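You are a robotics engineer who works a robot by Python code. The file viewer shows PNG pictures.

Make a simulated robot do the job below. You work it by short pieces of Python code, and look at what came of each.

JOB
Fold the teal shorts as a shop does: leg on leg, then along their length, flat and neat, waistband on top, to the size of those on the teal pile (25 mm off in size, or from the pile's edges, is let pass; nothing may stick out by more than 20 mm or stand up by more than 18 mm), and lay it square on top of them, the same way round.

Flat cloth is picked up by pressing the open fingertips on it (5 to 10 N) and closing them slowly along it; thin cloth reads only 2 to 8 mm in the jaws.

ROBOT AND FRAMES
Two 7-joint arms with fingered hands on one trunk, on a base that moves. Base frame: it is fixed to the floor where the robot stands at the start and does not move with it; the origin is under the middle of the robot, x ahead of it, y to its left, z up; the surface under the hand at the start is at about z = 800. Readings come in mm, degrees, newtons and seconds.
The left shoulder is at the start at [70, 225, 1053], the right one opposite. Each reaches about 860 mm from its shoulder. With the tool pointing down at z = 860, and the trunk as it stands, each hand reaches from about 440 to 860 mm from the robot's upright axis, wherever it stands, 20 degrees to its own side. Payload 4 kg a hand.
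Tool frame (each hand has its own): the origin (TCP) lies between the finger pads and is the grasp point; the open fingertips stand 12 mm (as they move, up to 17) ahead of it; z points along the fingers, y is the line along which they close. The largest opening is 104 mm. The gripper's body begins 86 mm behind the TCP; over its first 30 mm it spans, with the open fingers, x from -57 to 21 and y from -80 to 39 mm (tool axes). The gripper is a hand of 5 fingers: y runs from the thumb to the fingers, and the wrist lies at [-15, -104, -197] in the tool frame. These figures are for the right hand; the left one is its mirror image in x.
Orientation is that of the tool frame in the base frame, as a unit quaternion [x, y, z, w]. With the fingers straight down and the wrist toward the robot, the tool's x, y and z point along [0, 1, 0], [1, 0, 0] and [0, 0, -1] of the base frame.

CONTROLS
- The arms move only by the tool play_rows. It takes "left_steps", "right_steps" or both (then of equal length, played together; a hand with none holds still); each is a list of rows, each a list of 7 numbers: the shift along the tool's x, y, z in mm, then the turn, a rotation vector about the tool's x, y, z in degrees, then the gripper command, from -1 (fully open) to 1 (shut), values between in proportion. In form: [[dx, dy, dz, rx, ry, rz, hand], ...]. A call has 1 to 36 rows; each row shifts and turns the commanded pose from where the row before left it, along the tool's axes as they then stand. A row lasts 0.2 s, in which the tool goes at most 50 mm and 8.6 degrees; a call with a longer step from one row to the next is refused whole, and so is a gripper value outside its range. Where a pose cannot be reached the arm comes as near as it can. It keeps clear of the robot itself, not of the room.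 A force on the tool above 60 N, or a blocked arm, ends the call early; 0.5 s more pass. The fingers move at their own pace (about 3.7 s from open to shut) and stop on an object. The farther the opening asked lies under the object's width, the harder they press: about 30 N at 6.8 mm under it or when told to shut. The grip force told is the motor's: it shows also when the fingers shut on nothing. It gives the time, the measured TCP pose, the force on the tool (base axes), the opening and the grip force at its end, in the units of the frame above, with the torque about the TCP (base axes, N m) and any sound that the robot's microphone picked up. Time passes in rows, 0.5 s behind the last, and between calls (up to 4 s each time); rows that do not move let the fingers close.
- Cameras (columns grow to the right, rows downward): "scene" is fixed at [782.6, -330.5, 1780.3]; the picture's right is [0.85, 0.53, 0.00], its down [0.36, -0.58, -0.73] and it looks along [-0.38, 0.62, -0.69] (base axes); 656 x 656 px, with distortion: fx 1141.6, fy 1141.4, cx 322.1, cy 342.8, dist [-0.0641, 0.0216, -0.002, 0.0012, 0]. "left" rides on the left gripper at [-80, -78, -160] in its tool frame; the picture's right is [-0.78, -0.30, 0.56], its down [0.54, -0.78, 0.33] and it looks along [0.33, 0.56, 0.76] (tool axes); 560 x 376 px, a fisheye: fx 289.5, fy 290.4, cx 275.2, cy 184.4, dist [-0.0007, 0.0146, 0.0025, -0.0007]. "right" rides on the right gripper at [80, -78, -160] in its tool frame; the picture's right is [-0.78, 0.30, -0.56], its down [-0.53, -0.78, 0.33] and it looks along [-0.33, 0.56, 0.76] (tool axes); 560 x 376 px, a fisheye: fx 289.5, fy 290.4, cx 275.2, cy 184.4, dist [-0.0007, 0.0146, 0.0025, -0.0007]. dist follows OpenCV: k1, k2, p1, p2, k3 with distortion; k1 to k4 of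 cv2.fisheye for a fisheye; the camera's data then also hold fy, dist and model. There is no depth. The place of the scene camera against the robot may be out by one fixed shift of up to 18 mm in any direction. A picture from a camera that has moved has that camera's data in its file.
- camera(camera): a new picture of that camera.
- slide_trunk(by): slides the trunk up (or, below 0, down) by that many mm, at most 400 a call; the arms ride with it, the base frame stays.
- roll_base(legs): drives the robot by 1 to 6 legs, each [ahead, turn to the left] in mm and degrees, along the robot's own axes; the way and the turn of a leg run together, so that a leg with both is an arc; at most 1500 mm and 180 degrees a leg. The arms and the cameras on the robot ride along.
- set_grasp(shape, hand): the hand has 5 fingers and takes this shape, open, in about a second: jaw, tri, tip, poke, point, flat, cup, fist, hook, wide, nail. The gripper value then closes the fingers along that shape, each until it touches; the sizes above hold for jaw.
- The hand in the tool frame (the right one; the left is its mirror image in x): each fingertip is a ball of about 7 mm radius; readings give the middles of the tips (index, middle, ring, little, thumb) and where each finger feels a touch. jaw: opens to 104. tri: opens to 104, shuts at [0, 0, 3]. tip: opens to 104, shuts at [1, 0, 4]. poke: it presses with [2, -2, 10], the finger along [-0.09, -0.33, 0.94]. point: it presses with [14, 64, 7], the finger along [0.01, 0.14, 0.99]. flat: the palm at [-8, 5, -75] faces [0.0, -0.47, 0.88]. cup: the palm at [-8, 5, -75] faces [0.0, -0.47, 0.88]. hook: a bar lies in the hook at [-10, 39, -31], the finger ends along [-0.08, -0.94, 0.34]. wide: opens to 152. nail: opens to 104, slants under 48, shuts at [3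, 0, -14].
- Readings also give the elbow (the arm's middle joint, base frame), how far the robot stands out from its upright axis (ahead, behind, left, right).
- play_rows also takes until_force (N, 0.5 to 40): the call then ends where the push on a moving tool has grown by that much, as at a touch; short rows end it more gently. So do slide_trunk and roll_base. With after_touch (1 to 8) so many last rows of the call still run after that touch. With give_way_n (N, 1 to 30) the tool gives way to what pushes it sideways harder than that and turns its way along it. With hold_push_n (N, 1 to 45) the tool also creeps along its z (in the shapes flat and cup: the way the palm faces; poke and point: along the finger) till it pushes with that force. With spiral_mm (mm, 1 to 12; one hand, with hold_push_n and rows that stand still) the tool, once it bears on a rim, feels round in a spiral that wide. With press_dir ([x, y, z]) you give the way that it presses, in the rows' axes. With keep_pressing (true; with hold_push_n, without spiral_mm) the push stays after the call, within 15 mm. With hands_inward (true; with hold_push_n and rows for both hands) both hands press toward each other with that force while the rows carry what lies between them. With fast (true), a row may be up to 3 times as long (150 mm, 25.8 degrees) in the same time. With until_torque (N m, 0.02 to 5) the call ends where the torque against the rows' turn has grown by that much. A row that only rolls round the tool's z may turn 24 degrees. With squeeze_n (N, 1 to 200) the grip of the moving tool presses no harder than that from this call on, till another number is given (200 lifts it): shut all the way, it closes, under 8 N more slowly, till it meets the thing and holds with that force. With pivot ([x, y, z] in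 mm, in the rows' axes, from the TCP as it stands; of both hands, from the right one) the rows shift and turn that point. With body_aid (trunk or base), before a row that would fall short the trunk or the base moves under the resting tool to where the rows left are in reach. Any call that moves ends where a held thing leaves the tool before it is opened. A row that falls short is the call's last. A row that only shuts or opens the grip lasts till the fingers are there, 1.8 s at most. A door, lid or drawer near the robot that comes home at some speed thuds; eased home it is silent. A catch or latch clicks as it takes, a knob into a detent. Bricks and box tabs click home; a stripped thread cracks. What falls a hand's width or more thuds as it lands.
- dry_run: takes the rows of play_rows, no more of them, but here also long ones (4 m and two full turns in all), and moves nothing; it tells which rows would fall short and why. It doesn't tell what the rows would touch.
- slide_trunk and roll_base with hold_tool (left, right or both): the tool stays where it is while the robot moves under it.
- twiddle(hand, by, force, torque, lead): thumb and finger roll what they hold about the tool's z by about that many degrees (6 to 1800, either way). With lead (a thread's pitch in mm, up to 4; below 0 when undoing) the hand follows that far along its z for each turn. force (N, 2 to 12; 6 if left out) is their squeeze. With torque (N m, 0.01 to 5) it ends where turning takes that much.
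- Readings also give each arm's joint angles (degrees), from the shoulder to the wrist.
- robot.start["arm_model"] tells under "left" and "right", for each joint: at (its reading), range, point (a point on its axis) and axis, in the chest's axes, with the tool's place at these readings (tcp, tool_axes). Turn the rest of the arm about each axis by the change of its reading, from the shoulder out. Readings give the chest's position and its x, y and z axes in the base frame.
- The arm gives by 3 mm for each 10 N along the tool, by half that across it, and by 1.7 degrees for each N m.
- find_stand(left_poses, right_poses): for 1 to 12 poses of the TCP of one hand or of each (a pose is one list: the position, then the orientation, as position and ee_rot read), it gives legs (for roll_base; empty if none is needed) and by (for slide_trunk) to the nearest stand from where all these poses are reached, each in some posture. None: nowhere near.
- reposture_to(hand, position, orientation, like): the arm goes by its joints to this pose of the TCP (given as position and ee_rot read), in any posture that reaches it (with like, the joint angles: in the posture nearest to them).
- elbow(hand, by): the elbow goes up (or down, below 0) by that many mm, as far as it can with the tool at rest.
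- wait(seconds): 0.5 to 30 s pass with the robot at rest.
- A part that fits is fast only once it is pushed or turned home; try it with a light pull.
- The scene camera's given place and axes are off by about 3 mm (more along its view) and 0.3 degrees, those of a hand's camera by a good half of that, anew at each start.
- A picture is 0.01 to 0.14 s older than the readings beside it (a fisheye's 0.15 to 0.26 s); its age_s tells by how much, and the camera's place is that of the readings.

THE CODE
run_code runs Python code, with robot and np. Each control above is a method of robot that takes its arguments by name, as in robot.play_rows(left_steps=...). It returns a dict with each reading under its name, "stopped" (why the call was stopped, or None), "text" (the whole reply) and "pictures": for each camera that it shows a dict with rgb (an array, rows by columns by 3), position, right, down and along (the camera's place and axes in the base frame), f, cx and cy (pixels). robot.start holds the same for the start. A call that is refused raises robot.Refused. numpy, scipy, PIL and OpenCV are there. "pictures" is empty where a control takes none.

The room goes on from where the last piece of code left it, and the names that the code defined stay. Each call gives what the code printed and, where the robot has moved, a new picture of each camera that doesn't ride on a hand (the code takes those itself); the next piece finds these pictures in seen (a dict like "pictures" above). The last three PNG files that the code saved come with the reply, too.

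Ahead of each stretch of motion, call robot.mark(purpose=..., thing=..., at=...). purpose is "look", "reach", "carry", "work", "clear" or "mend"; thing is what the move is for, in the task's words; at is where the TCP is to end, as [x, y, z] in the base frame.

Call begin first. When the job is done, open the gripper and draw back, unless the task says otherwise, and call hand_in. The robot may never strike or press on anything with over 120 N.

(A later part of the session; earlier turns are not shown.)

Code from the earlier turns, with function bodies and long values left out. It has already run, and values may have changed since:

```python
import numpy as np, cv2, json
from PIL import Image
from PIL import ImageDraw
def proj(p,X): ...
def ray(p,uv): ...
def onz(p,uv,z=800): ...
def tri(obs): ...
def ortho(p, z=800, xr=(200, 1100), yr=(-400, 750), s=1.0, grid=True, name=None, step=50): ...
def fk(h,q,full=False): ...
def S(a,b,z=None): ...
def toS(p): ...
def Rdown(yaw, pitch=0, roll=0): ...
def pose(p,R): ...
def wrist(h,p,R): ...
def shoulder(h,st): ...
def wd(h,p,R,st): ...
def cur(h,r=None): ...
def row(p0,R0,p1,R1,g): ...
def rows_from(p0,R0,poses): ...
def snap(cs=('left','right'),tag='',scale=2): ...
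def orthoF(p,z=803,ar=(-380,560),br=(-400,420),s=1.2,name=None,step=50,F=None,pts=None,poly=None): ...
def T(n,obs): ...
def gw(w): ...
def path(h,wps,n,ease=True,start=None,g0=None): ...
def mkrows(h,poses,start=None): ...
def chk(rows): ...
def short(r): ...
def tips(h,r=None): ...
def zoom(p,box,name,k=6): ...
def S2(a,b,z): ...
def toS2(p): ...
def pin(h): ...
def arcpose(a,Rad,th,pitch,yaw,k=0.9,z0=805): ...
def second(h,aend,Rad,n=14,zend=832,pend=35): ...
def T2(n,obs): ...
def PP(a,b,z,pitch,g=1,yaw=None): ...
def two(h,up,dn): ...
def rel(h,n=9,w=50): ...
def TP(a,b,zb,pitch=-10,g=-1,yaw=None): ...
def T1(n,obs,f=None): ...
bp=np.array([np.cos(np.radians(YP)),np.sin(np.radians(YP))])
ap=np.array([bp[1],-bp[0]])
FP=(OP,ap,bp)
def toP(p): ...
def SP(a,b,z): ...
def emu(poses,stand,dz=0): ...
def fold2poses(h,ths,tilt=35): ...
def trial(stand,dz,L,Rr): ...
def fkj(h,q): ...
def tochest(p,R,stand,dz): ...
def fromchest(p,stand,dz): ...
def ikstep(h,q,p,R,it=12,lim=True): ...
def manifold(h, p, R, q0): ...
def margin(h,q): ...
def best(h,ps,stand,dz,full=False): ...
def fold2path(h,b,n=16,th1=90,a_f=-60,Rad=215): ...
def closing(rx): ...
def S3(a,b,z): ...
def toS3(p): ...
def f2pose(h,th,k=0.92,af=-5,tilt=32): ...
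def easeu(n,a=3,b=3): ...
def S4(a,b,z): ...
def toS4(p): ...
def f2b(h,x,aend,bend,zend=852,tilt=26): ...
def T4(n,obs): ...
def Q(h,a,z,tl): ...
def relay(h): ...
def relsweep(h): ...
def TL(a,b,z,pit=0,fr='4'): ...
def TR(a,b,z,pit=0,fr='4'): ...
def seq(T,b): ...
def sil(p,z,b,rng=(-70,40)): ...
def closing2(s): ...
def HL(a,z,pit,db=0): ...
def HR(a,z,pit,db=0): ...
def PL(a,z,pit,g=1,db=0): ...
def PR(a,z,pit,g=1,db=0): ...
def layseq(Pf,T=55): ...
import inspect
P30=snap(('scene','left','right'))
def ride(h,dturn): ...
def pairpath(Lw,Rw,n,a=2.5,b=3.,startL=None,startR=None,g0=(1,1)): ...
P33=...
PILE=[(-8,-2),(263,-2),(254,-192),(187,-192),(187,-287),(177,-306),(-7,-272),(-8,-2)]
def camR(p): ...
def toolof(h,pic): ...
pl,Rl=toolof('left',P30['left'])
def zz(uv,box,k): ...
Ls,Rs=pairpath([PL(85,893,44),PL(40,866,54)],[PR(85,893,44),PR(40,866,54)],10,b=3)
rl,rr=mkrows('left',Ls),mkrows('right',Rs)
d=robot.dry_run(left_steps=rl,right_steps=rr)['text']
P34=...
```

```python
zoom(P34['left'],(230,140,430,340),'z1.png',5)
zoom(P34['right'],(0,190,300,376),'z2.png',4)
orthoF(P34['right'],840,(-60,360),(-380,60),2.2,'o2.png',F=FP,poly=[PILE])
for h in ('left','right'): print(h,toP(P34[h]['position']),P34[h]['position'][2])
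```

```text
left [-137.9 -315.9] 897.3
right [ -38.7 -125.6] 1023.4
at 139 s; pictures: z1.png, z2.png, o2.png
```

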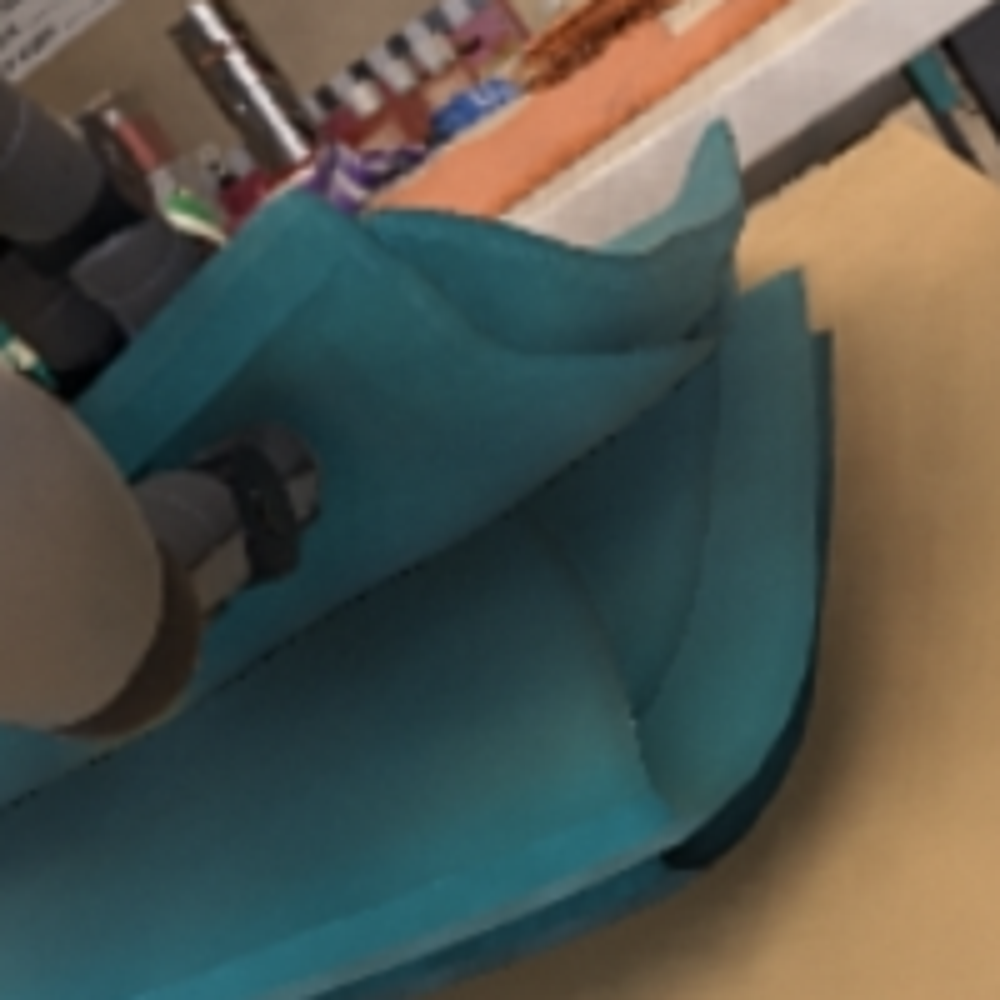

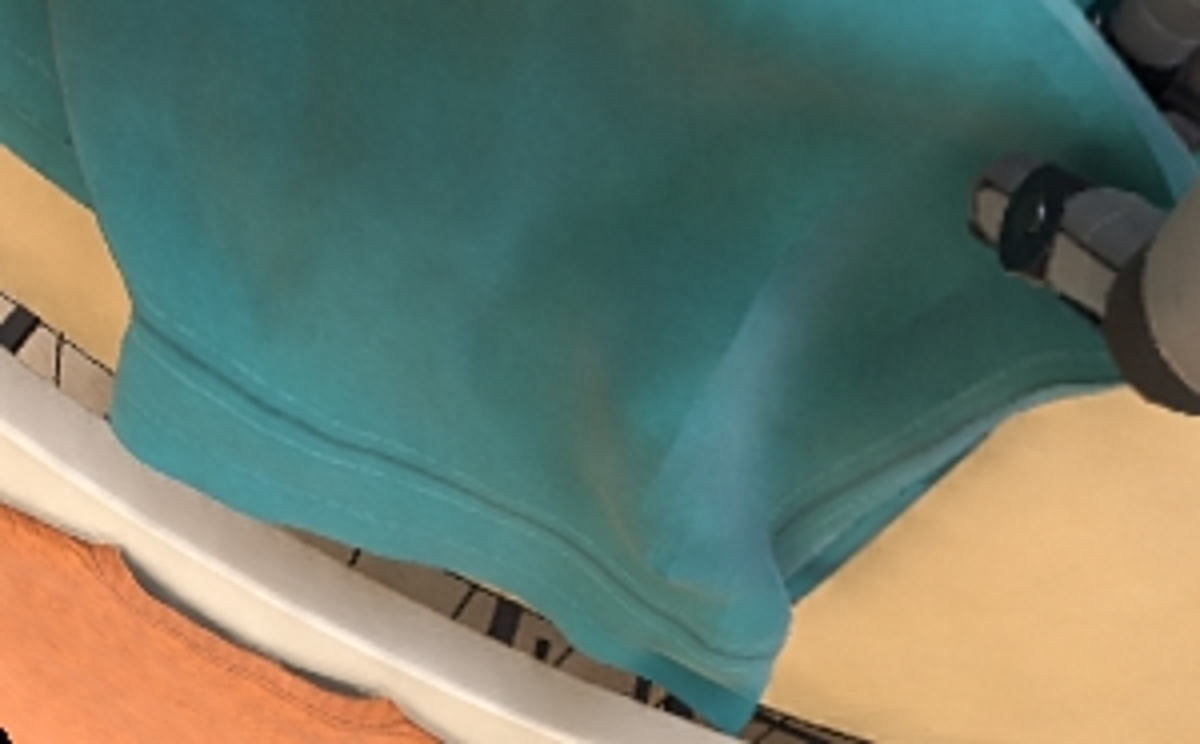

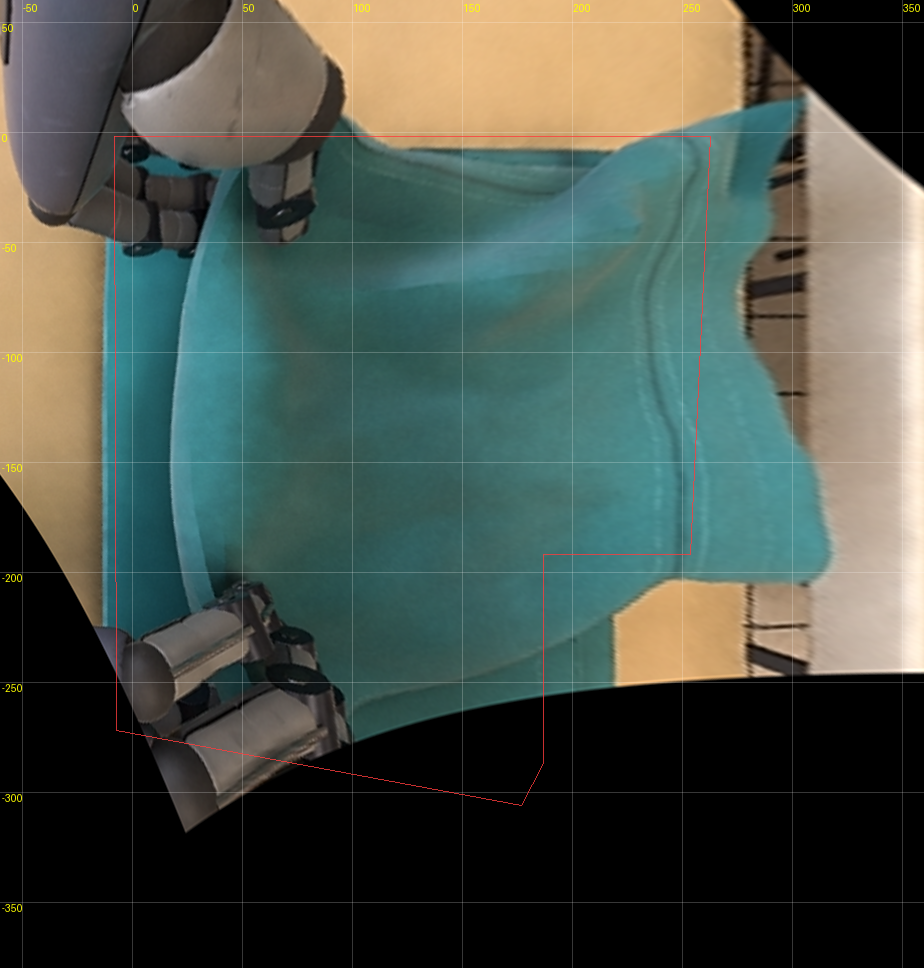

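```python
def rayP(p,uv,avals):
    o,d=ray(p,uv); oa=toP(o); da=d[:2]@ap; db=d[:2]@bp
    return [(a,round(oa[1]+db*(a-oa[0])/da),round(o[2]+d[2]*(a-oa[0])/da)) for a in avals]
for n,uv in [('inner hem tip',(720,120)),('outer leg touch',(715,342)),('pile hem 1',(800,268)),('pile hem 2',(832,332)),('pile fold corner',(690,835)),('pile fold low',(700,868)),('held fold corner',(300,190)),('inner edge top',(400,210)),('table corner',(895,115))]:
    print(n,rayP(P34['left'],zz(uv,(230,140),5),(-8,10,30,100,150,180,200,220,330)))
for n,uv in [('near waist corner',(112,425)),('far waist tip',(740,730)),('far waist upper',(765,690)),('waist mid',(450,572)),('hem',(5,148)),('pile far edge',(792,604))]:
    print(n,rayP(P34['right'],zz(uv,(0,190),4),(200,220,240,260,280,300)))
```

```text
inner hem tip [(-8, -314, 880), (10, -313, 878), (30, -313, 876), (100, -312, 867), (150, -311, 860), (180, -310, 856), (200, -310, 854), (220, -309, 851), (330, -308, 837)]
outer leg touch [(-8, -302, 864), (10, -300, 859), (30, -298, 854), (100, -291, 836), (150, -286, 823), (180, -283, 815), (200, -281, 810), (220, -278, 804), (330, -267, 776)]
pile hem 1 [(-8, -313, 865), (10, -312, 861), (30, -312, 856), (100, -310, 838), (150, -308, 826), (180, -308, 819), (200, -307, 814), (220, -307, 809), (330, -304, 782)]
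pile hem 2 [(-8, -312, 858), (10, -311, 853), (30, -311, 847), (100, -309, 826), (150, -307, 811), (180, -306, 802), (200, -306, 796), (220, -305, 790), (330, -302, 757)]
pile fold corner [(-8, -274, 818), (10, -268, 807), (30, -261, 795), (100, -239, 753), (150, -223, 722), (180, -213, 704), (200, -206, 692), (220, -200, 680), (330, -164, 613)]
pile fold low [(-8, -273, 814), (10, -267, 802), (30, -260, 790), (100, -237, 745), (150, -220, 713), (180, -210, 693), (200, -203, 681), (220, -197, 668), (330, -160, 597)]
held fold corner [(-8, -278, 896), (10, -272, 896), (30, -267, 896), (100, -246, 896), (150, -231, 895), (180, -222, 895), (200, -217, 895), (220, -211, 895), (330, -178, 894)]
inner edge top [(-8, -285, 890), (10, -280, 889), (30, -275, 888), (100, -258, 883), (150, -246, 881), (180, -239, 879), (200, -234, 878), (220, -230, 876), (330, -203, 870)]
table corner [(-8, -327, 872), (10, -329, 869), (30, -331, 865), (100, -337, 851), (150, -341, 841), (180, -344, 836), (200, -345, 832), (220, -347, 828), (330, -357, 807)]
near waist corner [(200, -179, 897), (220, -184, 886), (240, -188, 876), (260, -193, 865), (280, -197, 855), (300, -202, 844)]
far waist tip [(200, -27, 894), (220, -19, 883), (240, -10, 872), (260, -2, 861), (280, 6, 851), (300, 15, 840)]
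far waist upper [(200, -22, 881), (220, -13, 869), (240, -4, 857), (260, 4, 845), (280, 13, 833), (300, 22, 821)]
waist mid [(200, -101, 886), (220, -99, 874), (240, -97, 863), (260, -94, 851), (280, -92, 840), (300, -90, 828)]
hem [(200, -241, 854), (220, -251, 840), (240, -260, 826), (260, -270, 812), (280, -279, 797), (300, -289, 783)]
pile far edge [(200, -18, 853), (220, -8, 839), (240, 1, 824), (260, 10, 810), (280, 19, 796), (300, 28, 782)]
at 139 s; pictures: none, as the robot has not moved
```

```python
_rel={}
for h in ('left','right'):
    p,R=cur(h); c=P34[h]; _rel[h]=(R.T@(np.array(c['position'])-p),R.T@camR(c))
def vcam(h,pose):
    p,R=pose[:2]; pc,Rc=_rel[h]; c=dict(P34[h]); M=R@Rc
    c['position']=p+R@pc; c['right'],c['down'],c['along']=M[:,0],M[:,1],M[:,2]; return c
def vshow(h,poses,name):
    ims=[]
    for ps in poses:
        c=vcam(h,ps); im=Image.fromarray(P34[h]['rgb']).copy(); d=ImageDraw.Draw(im)
        pts=[]
        for (a0,b0),(a1,b1) in zip(PILE[:-1],PILE[1:]):
            for t in np.linspace(0,1,8): pts.append(SP(a0+(a1-a0)*t,b0+(b1-b0)*t,845))
        uv=proj(c,np.array(pts)); d.line([tuple(x) for x in uv],fill=(255,0,0),width=2)
        d.text((5,360),f"{toP(c['position'])} {c['position'][2]:.0f}",fill=(255,255,0)); ims.append(im)
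    W=Image.new('RGB',(560*2,376*((len(ims)+1)//2)))
    for i,im in enumerate(ims): W.paste(im,(560*(i%2),376*(i//2)))
    W.save(name)
vshow('right',[PR(-30,960,50),PR(-30,1000,55),PR(-20,1000,40,db=20),PR(20,1020,35,db=10),PR(60,1030,30,db=10),PR(-40,1040,55,db=20)],'z1.png')
vshow('left',[PL(-30,870,55),PL(-40,890,35),PL(-40,910,25,db=30),PL(-50,930,20,db=60),PL(-60,890,45,db=-20),PL(-30,950,10,db=70)],'z2.png')
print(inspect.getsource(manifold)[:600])
```

```text
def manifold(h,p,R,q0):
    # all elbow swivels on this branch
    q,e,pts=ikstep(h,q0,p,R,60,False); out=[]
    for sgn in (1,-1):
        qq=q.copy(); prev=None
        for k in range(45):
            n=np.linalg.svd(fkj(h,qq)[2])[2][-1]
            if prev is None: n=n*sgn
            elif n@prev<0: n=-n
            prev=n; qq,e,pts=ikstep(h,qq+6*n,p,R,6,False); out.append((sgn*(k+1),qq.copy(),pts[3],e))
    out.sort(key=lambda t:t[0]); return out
at 139 s; pictures: z1.png, z2.png
```

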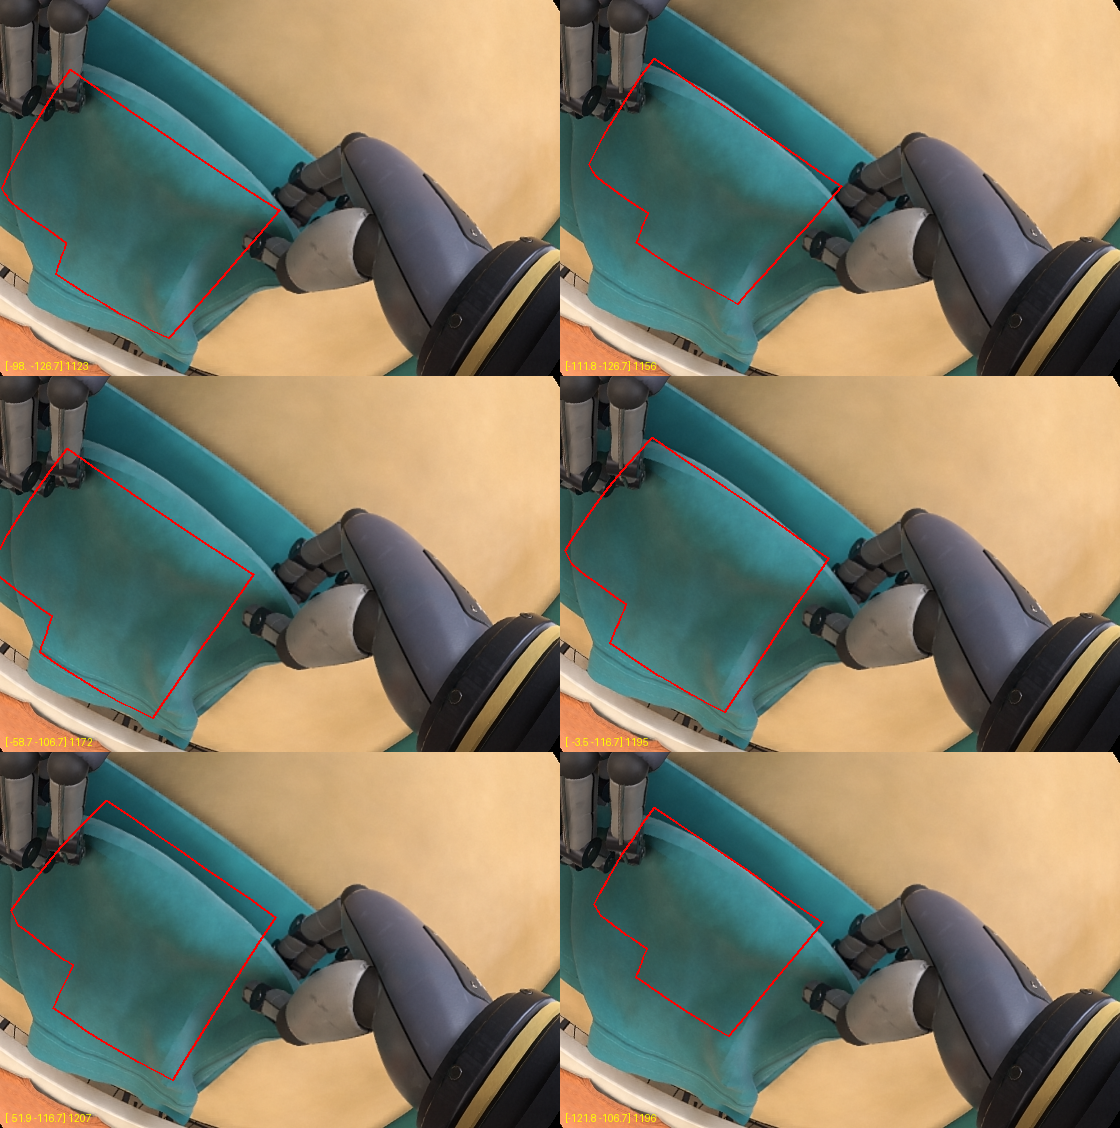

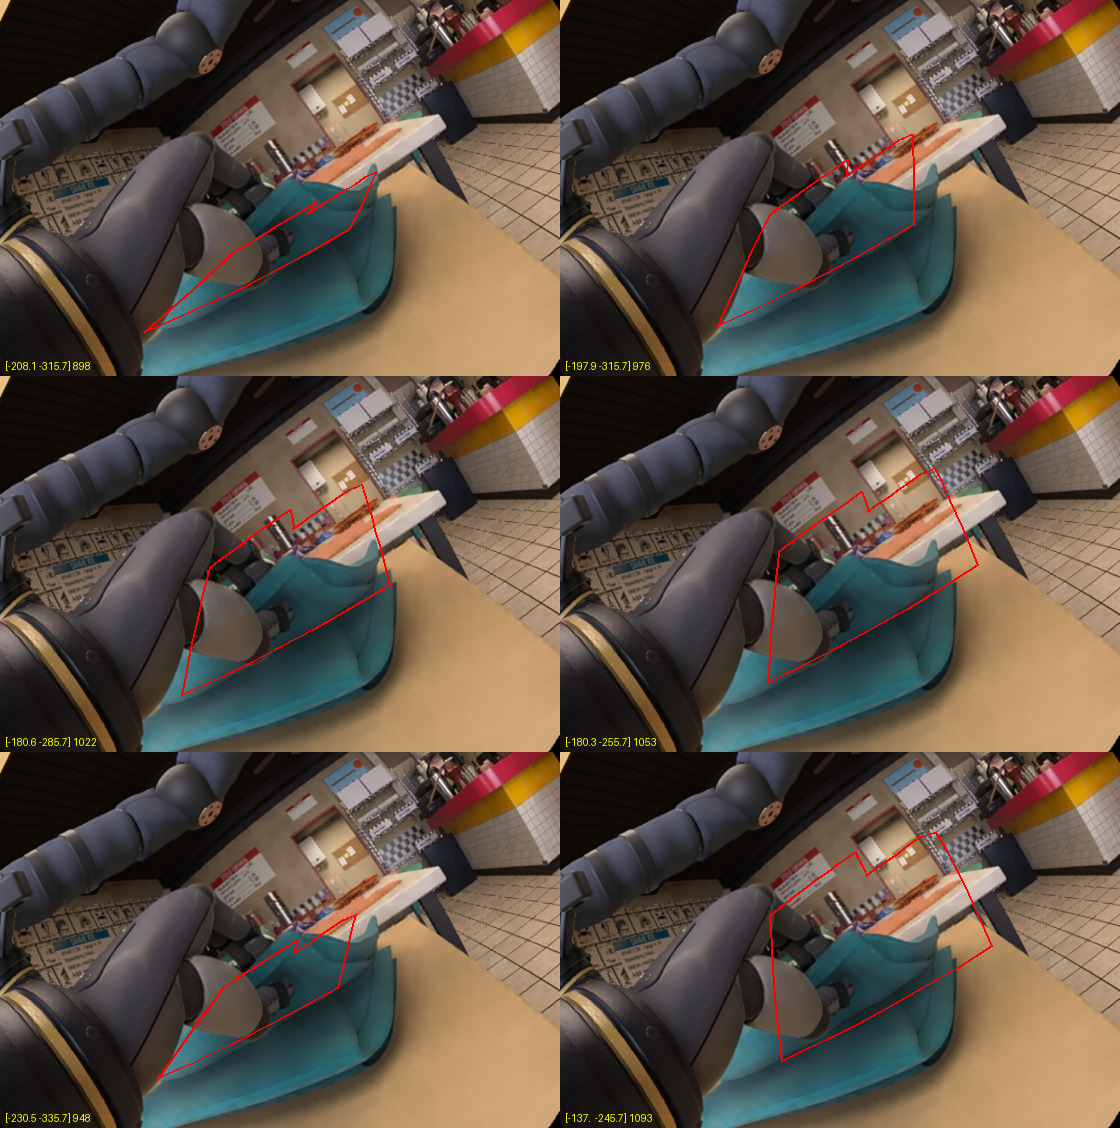

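```python
G=gw(30)
L1,R1=pairpath([PL(31,864,54)],[PR(31,864,54)],3,a=2,b=2)
L1.append((L1[-1][0],L1[-1][1],G)); R1.append((R1[-1][0],R1[-1][1],G))
L2,R2=pairpath([PL(-5,866,54,G),PL(-32,872,53,G)],[PR(-5,868,54,G),PR(-32,877,53,G)],4,a=1.5,b=2,startL=L1[-1][:2],startR=R1[-1][:2],g0=(G,G))
rl,rr=mkrows('left',L1+L2),mkrows('right',R1+R2); print(chk(rl),chk(rr)); print(np.round(rr,1))
d=robot.dry_run(left_steps=rl,right_steps=rr)['text']; print(d)
if d.startswith('every row'):
    robot.mark(purpose='carry',thing='folded teal shorts, set on the teal pile',at=[float(v) for v in R1[-1][0]])
    state=robot.play_rows(left_steps=rl[:3],right_steps=rr[:3]); print(short(state))
    robot.mark(purpose='clear',thing='folded teal shorts',at=[float(v) for v in R2[-1][0]])
    state=robot.play_rows(left_steps=rl[3:],right_steps=rr[3:])
    print(short(state))
    for h in ('left','right'): print(h,toP(cur(h)[0]))
    P35=snap(('scene','left','right'))
```

```text
(np.float64(20.1), np.float64(0.6)) (np.float64(20.4), np.float64(0.6))
[[  0.    1.8  -1.7  -0.   -0.1   0.1   1. ]
 [  0.    3.6  -3.4  -0.   -0.1   0.1   1. ]
 [  0.    1.8  -1.7  -0.   -0.1   0.1   1. ]
 [  0.    0.    0.    0.    0.    0.    0.4]
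 [ -0.    7.3 -11.5   0.    0.    0.    0.4]
 [  0.    9.6 -17.8  -0.    0.   -0.    0.4]
 [ -0.    7.1 -19.1  -0.6  -0.    0.    0.4]
 [  0.    2.6 -10.1  -0.4  -0.   -0.    0.4]]
every row is in reach
left fingertips at the last pose, as now bent (base frame): [[324.0, 127.0, 882.0], [336.0, 134.0, 879.0], [348.0, 147.0, 878.0], [360.0, 161.0, 886.0], [319.0, 142.0, 872.0]]
right fingertips at the last pose, as now bent (base frame): [[494.0, 208.0, 863.0], [509.0, 211.0, 868.0], [524.0, 219.0, 873.0], [536.0, 233.0, 878.0], [493.0, 196.0, 881.0]]
t=140.3 stopped=None
left: S=[ 262.  -189.4] z=864.3 toolz=[ 0.29 -0.75 -0.59] yaw=-68.7 F=[-2.3, 3.6, -1.6] w=6.5 gf=30.0 q=[11.5, 39.9, -64.1, 119.8, -29.5, 5.9, 56.5] el=[134.0, 567.0, 926.0]
right: S=[243.5  -1. ] z=864.4 toolz=[ 0.3  -0.76 -0.58] yaw=111.1 F=[-1.6, -1.1, -0.4] w=6.8 gf=30.0 q=[79.2, 1.3, -97.3, 77.1, 71.9, -95.1, -30.9] el=[428.0, -54.0, 1119.0]
base [24.7, 136.1, 2.9] chest z 1183.7
  left_fingertips: [[-2.8, 16.3, 4.8], [11.6, 13.1, 4.4], [26.2, 8.0, -0.4], [43.1, 8.4, -11.7], [-2.1, -1.6, -0.8]]
  right_fingertips: [[4.9, 14.8, 4.1], [-9.5, 9.9, 2.6], [-26.8, 7.0, -2.0], [-42.9, 7.1, -11.6], [9.6, -5.9, 1.3]]
  left joints allow a turn about the tool's z of: [240.0, -90.0]
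  right joints allow a turn about the tool's z of: [120.0, -50.0]
t=142.5 stopped=None
left: S=[ 200.3 -198.1] z=872.3 toolz=[ 0.29 -0.75 -0.6 ] yaw=-68.3 F=[-2.9, 4.6, -1.6] w=31.9 gf=0.0 q=[2.1, 49.9, -55.2, 125.9, -27.1, 11.6, 54.7] el=[90.0, 609.0, 960.0]
right: S=[181.   -9.5] z=877.5 toolz=[ 0.29 -0.75 -0.6 ] yaw=111.4 F=[-1.2, -0.4, -0.2] w=29.3 gf=0.2 q=[77.2, -7.5, -92.9, 70.7, 70.6, -98.9, -29.4] el=[418.0, -4.0, 1112.0]
base [24.7, 136.1, 2.9] chest z 1184.4
  left_fingertips: [[-6.2, 22.0, 4.8], [10.9, 22.8, 3.8], [26.5, 23.3, -0.5], [43.4, 25.6, -12.0], [0.5, -23.1, 3.3]]
  right_fingertips: [[5.7, 21.9, 3.6], [-11.0, 22.1, 3.8], [-26.3, 22.7, -0.5], [-42.4, 23.9, -12.0], [-0.7, -23.3, 3.0]]
  left joints allow a turn about the tool's z of: [210.0, -70.0]
  right joints allow a turn about the tool's z of: [100.0, -30.0]
left [ -34.8 -236.5]
right [-29.  -47.1]
at 142 s; pictures: scene, scene.png, left.png, right.png
```

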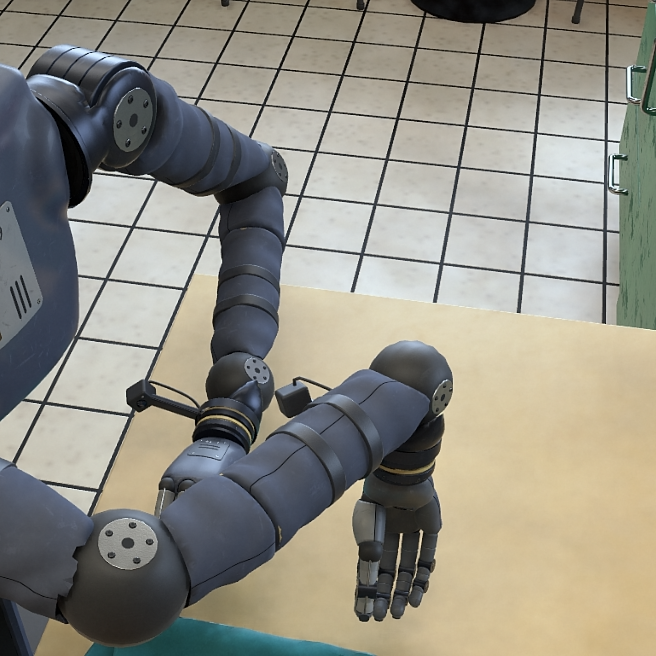

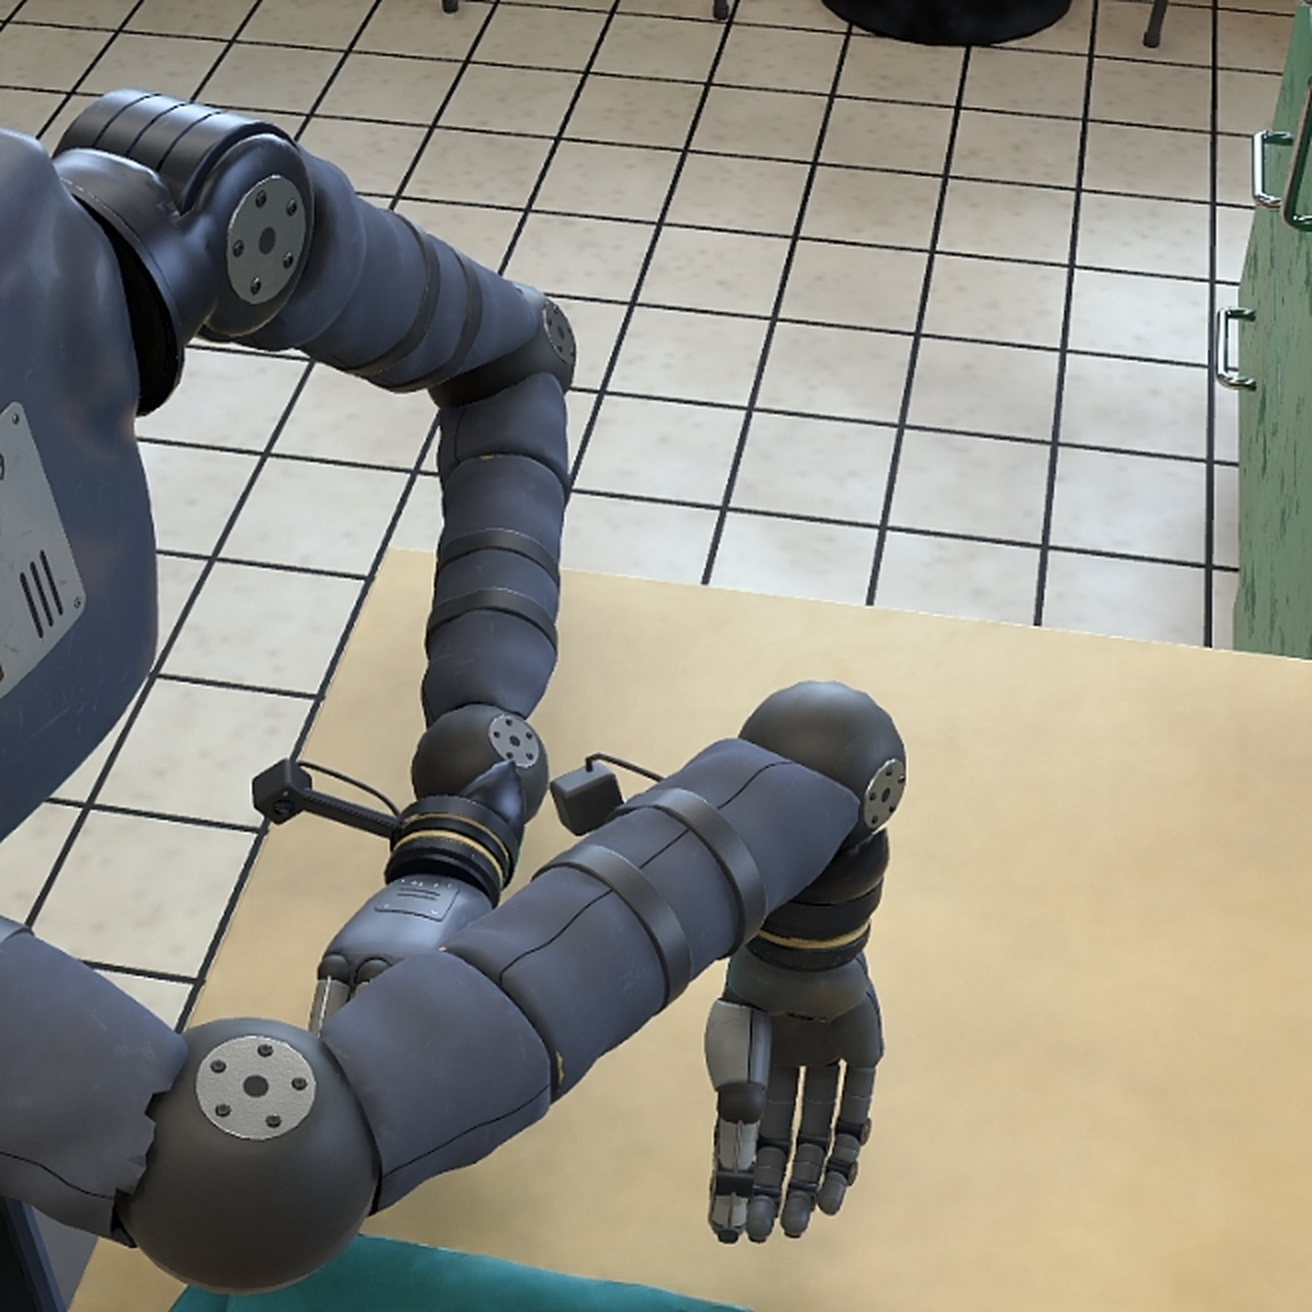

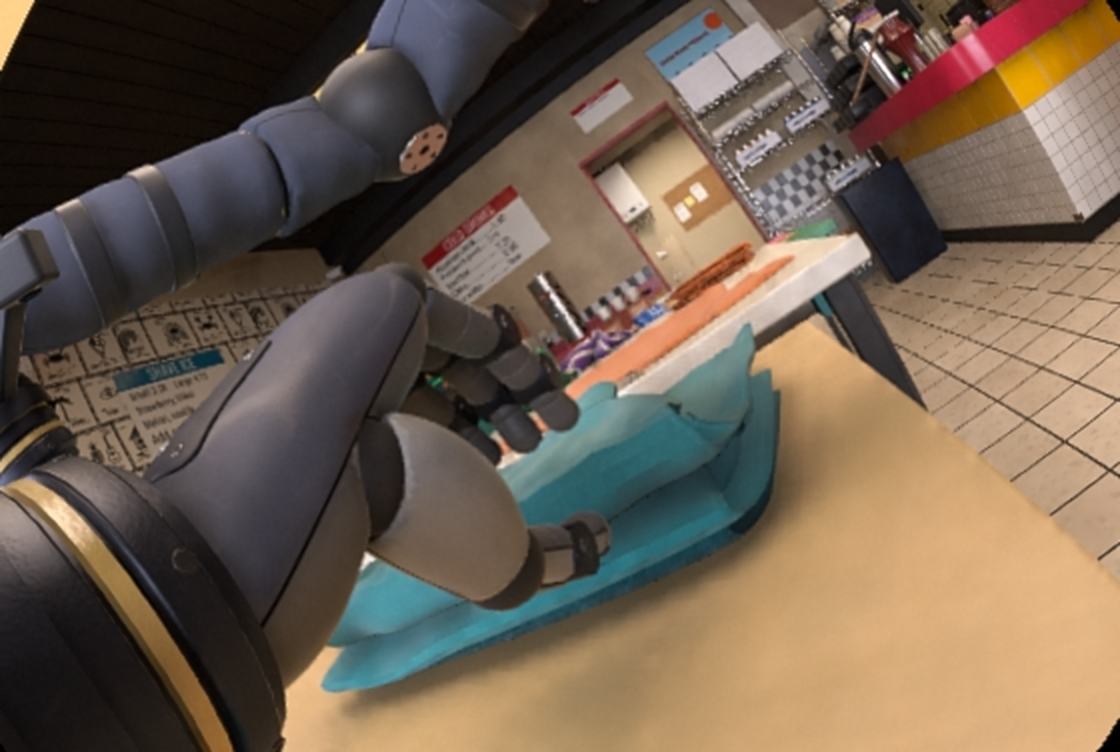

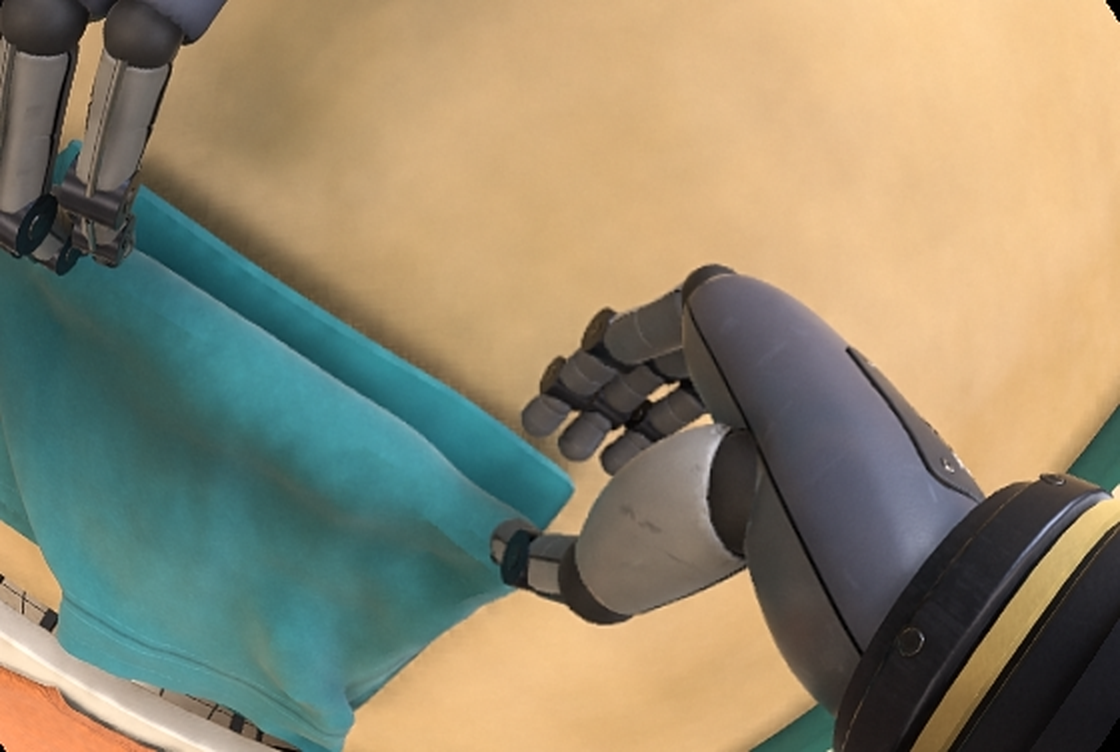

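```python
zoom(P35['left'],(150,140,410,360),'z1.png',5)
orthoF(P35['right'],845,(-60,360),(-380,60),2.2,'o2.png',F=FP,poly=[PILE])
zoom(P35['right'],(0,60,320,376),'z2.png',4)
for h in ('left','right'): print(h,toP(P35[h]['position']),P35[h]['position'][2])
```

```text
left [-208.9 -316.6] 906.2
right [-110.1 -126.1] 1035.8
at 142 s; pictures: z1.png, o2.png, z2.png
```

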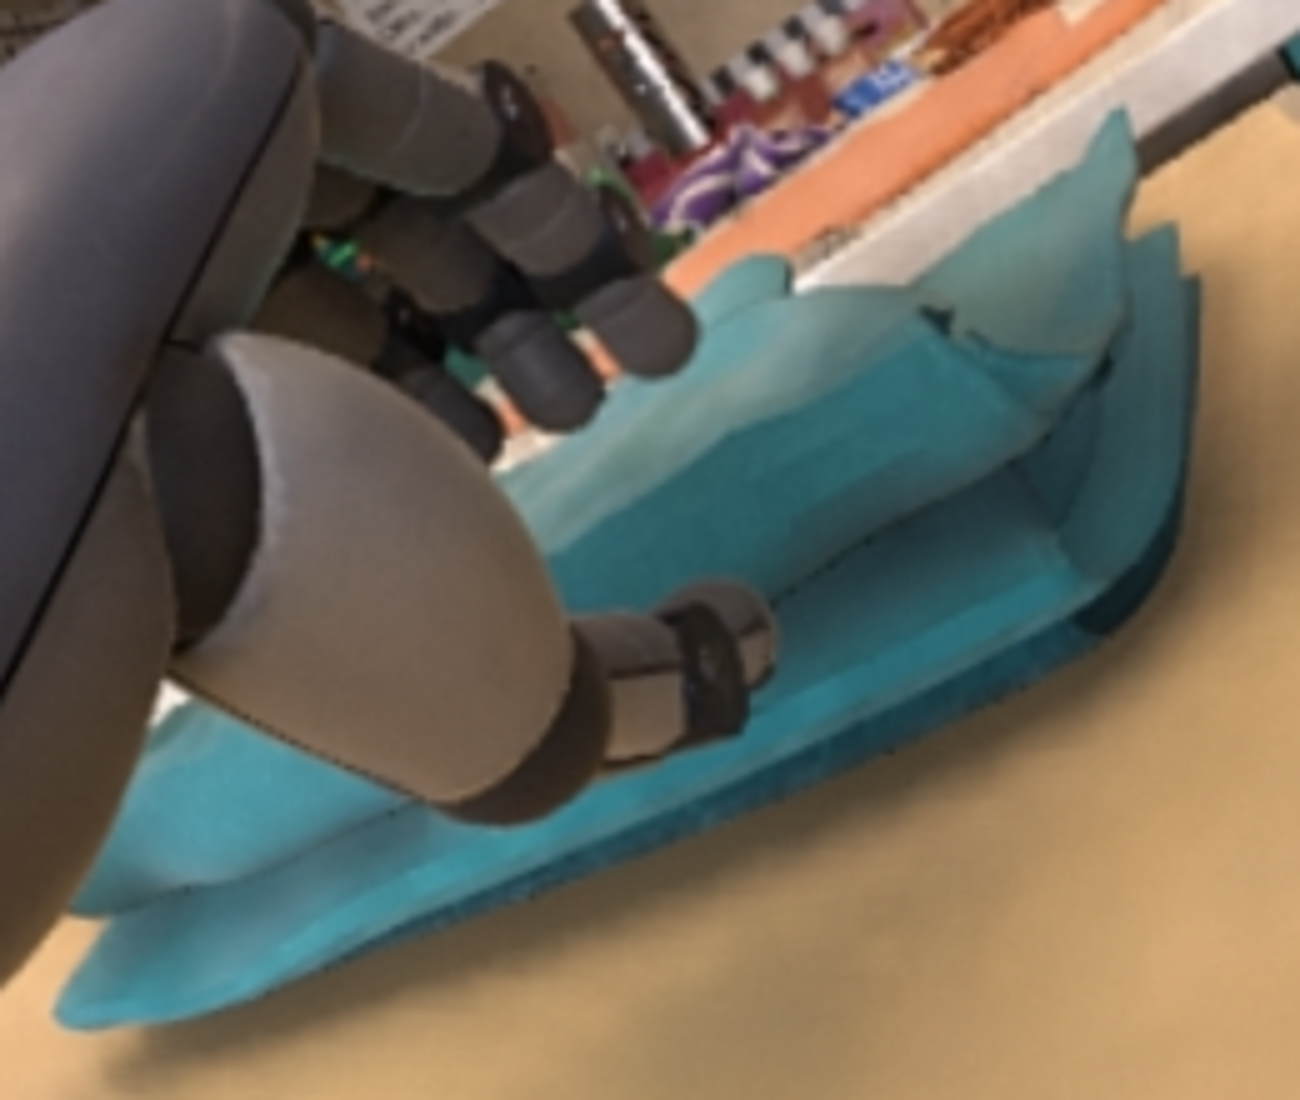

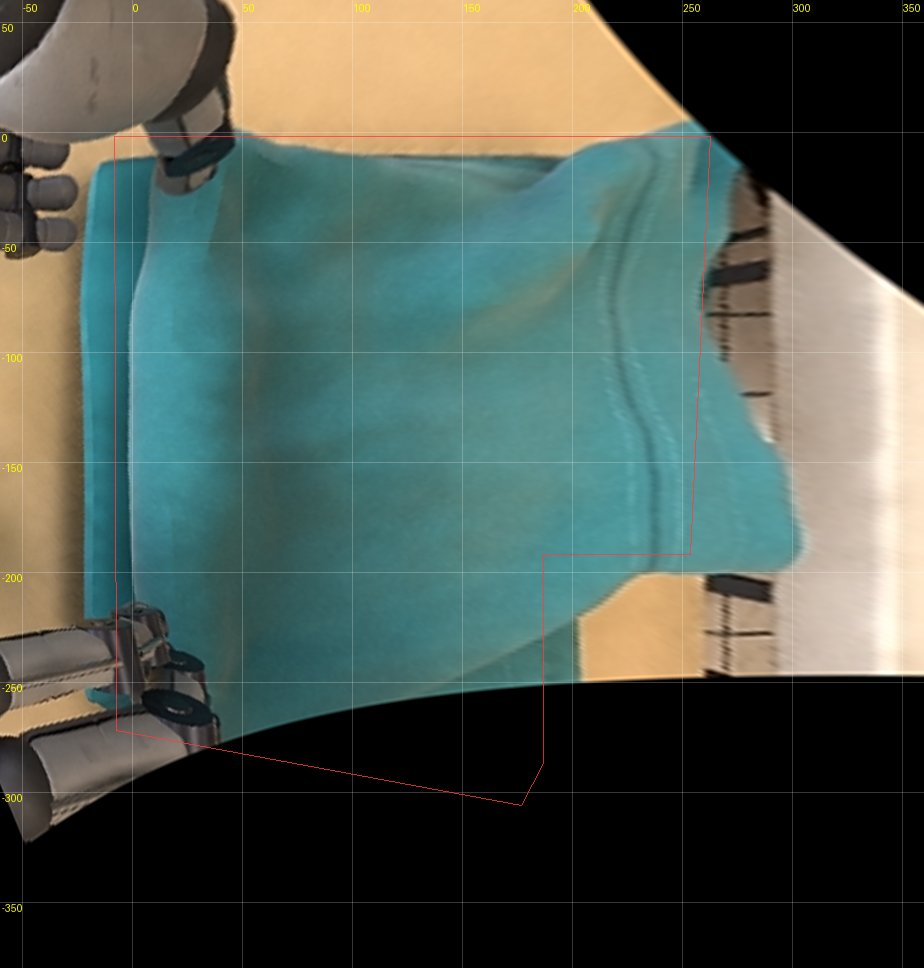

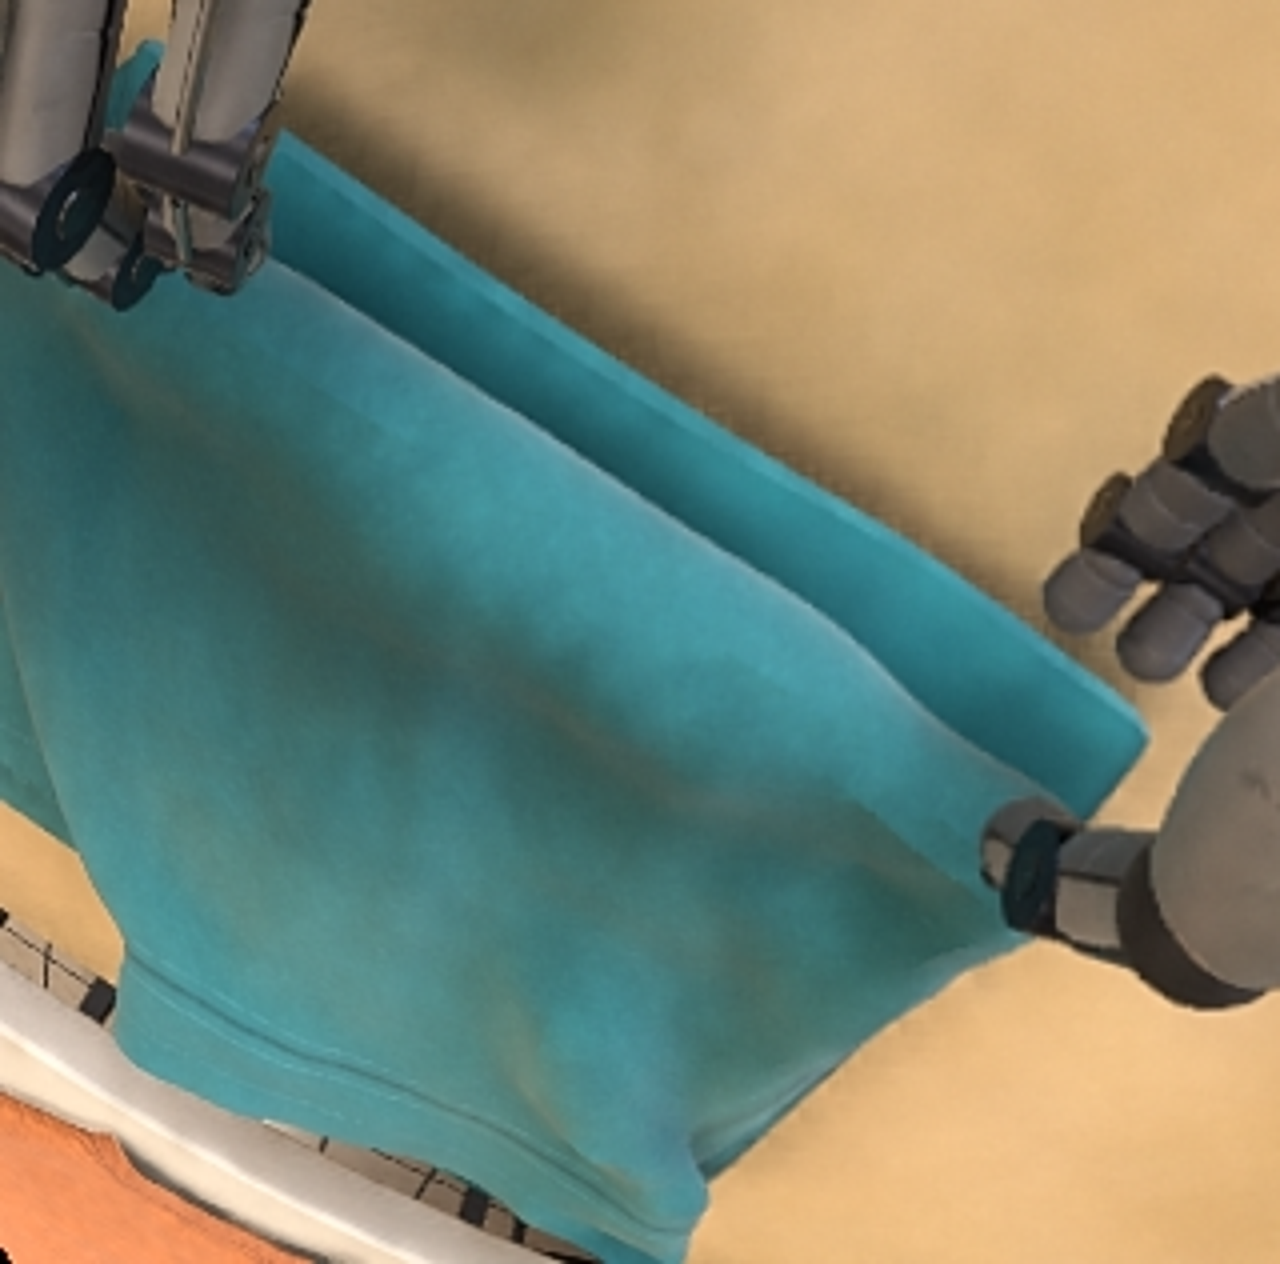

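```python
def TPp(n,obs):
    X,e=tri(obs); print(n,toP(X),round(X[2],1),e); return X
L35,R35=P35['left'],P35['right']
zl=lambda uv: zz(uv,(150,140),5); zr=lambda uv: zz(uv,(0,60),4)
TPp('near waist corner',[(L35,zl((780,260))),(R35,zr((116,1035)))])
TPp('waist seam near end',[(L35,zl((793,292))),(R35,zr((125,942)))])
for n,uv in [('inner hem tip',(1120,108)),('hem edge',(925,285)),('fold near top',(920,300)),('fold near low',(1040,425)),('fold bottom',(870,542)),('fold crest',(700,450)),('fold crest2',(560,545)),('top sil',(520,468)),('far fold corner',(72,905)),('far top',(185,700)),('waist corner',(770,256))]:
    print(n,rayP(L35,zl(uv),(0,15,30,60,100,150,180,200,220,260)))
print(toP(P35['scene']['position']))
orthoF(P35['scene'],845,(-100,160),(-380,60),2.2,'o1.png',F=FP,poly=[PILE])
```

```text
near waist corner [ 249.5 -190.7] 863.8 [1.3, 1.3]
waist seam near end [ 213.  -197.2] 855.5 [0.5, 0.5]
inner hem tip [(0, -313, 878), (15, -313, 876), (30, -313, 874), (60, -312, 869), (100, -312, 864), (150, -311, 857), (180, -311, 853), (200, -310, 850), (220, -310, 848), (260, -309, 842)]
hem edge [(0, -275, 871), (15, -272, 869), (30, -269, 867), (60, -263, 862), (100, -255, 855), (150, -245, 847), (180, -239, 842), (200, -235, 838), (220, -231, 835), (260, -223, 828)]
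fold near top [(0, -273, 870), (15, -270, 867), (30, -267, 865), (60, -261, 860), (100, -252, 853), (150, -242, 844), (180, -236, 839), (200, -232, 835), (220, -227, 832), (260, -219, 825)]
fold near low [(0, -278, 844), (15, -275, 839), (30, -273, 835), (60, -267, 826), (100, -260, 814), (150, -250, 799), (180, -245, 790), (200, -241, 784), (220, -237, 778), (260, -230, 766)]
fold bottom [(0, -245, 841), (15, -240, 837), (30, -235, 832), (60, -225, 823), (100, -211, 810), (150, -194, 795), (180, -184, 785), (200, -177, 779), (220, -170, 773), (260, -156, 760)]
fold crest [(0, -231, 868), (15, -224, 865), (30, -218, 863), (60, -206, 857), (100, -189, 850), (150, -169, 841), (180, -156, 835), (200, -148, 832), (220, -140, 828), (260, -124, 821)]
fold crest2 [(0, -200, 866), (15, -192, 863), (30, -183, 861), (60, -167, 855), (100, -144, 847), (150, -117, 838), (180, -100, 832), (200, -89, 828), (220, -78, 824), (260, -55, 817)]
top sil [(0, -202, 881), (15, -194, 879), (30, -186, 877), (60, -170, 874), (100, -148, 869), (150, -121, 863), (180, -104, 859), (200, -93, 857), (220, -82, 854), (260, -60, 849)]
far fold corner [(0, -36, 847), (15, -16, 843), (30, 4, 839), (60, 44, 831), (100, 98, 819), (150, 165, 805), (180, 205, 797), (200, 232, 791), (220, 259, 786), (260, 312, 774)]
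far top [(0, -109, 876), (15, -94, 874), (30, -79, 872), (60, -49, 867), (100, -10, 861), (150, 40, 854), (180, 70, 850), (200, 90, 847), (220, 110, 844), (260, 149, 838)]
waist corner [(0, -258, 888), (15, -254, 886), (30, -249, 885), (60, -241, 882), (100, -230, 879), (150, -216, 875), (180, -207, 872), (200, -202, 870), (220, -196, 868), (260, -185, 865)]
[571.3  21.5]
at 142 s; pictures: o1.png
```

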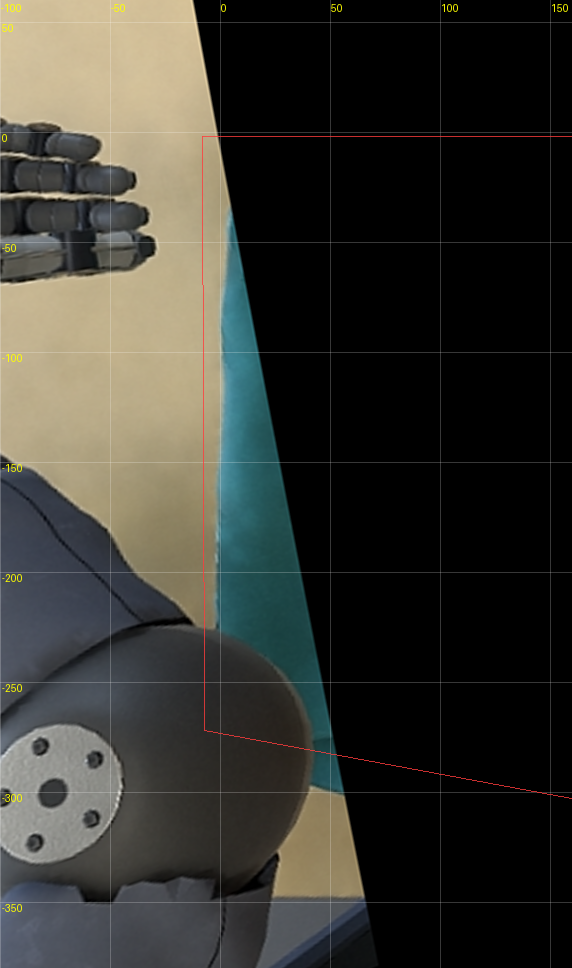

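```python
Rs=path('right',[PR(-25,925,49,G,db=8),PR(15,985,38,G,db=20)],7,g0=G)
rr=mkrows('right',Rs); print(chk(rr))
d=robot.dry_run(right_steps=rr)['text']; print(d)
if d.startswith('every row'):
    robot.mark(purpose='clear',thing='folded teal shorts',at=[float(v) for v in Rs[-1][0]])
    state=robot.play_rows(right_steps=rr)
    print(short(state))
    P36=snap(('left','right'))
    orthoF(P36['right'],848,(-60,330),(-360,50),2.6,'o2.png',F=FP,poly=[PILE])
    print(toP(P36['right']['position']),P36['right']['position'][2])
```

```text
(np.float64(23.8), np.float64(3.5))
every row is in reach
right fingertips at the last pose, as now bent (base frame): [[525.0, 178.0, 968.0], [541.0, 185.0, 968.0], [555.0, 193.0, 971.0], [566.0, 207.0, 980.0], [544.0, 148.0, 997.0]]
t=144.3 stopped=None
left: S=[ 199.5 -198.6] z=871.9 toolz=[ 0.29 -0.75 -0.6 ] yaw=-68.3 F=[-2.6, 3.6, -2.1] w=31.9 gf=0.1 q=[2.1, 50.1, -55.1, 126.2, -27.1, 11.5, 54.7] el=[89.0, 610.0, 959.0]
right: S=[225.9  16.5] z=985.1 toolz=[ 0.23 -0.57 -0.79] yaw=111.2 F=[-1.0, -1.5, -0.2] w=29.3 gf=0.2 q=[86.6, 6.5, -81.3, 79.0, 84.3, -98.1, -36.7] el=[435.0, -84.0, 1166.0]
base [24.7, 136.1, 2.9] chest z 1182.8
  left_fingertips: [[-6.2, 22.0, 4.8], [10.9, 22.8, 3.8], [26.5, 23.3, -0.5], [43.4, 25.6, -12.0], [0.5, -23.1, 3.3]]
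  right_fingertips: [[5.7, 21.9, 3.6], [-11.0, 22.1, 3.8], [-26.3, 22.7, -0.5], [-42.4, 23.9, -12.0], [-0.7, -23.3, 3.0]]
  right joints allow a turn about the tool's z of: [150.0, -60.0]
[ -17.4 -107.5] 1158.9
at 144 s; pictures: scene, left.png, right.png, o2.png
```

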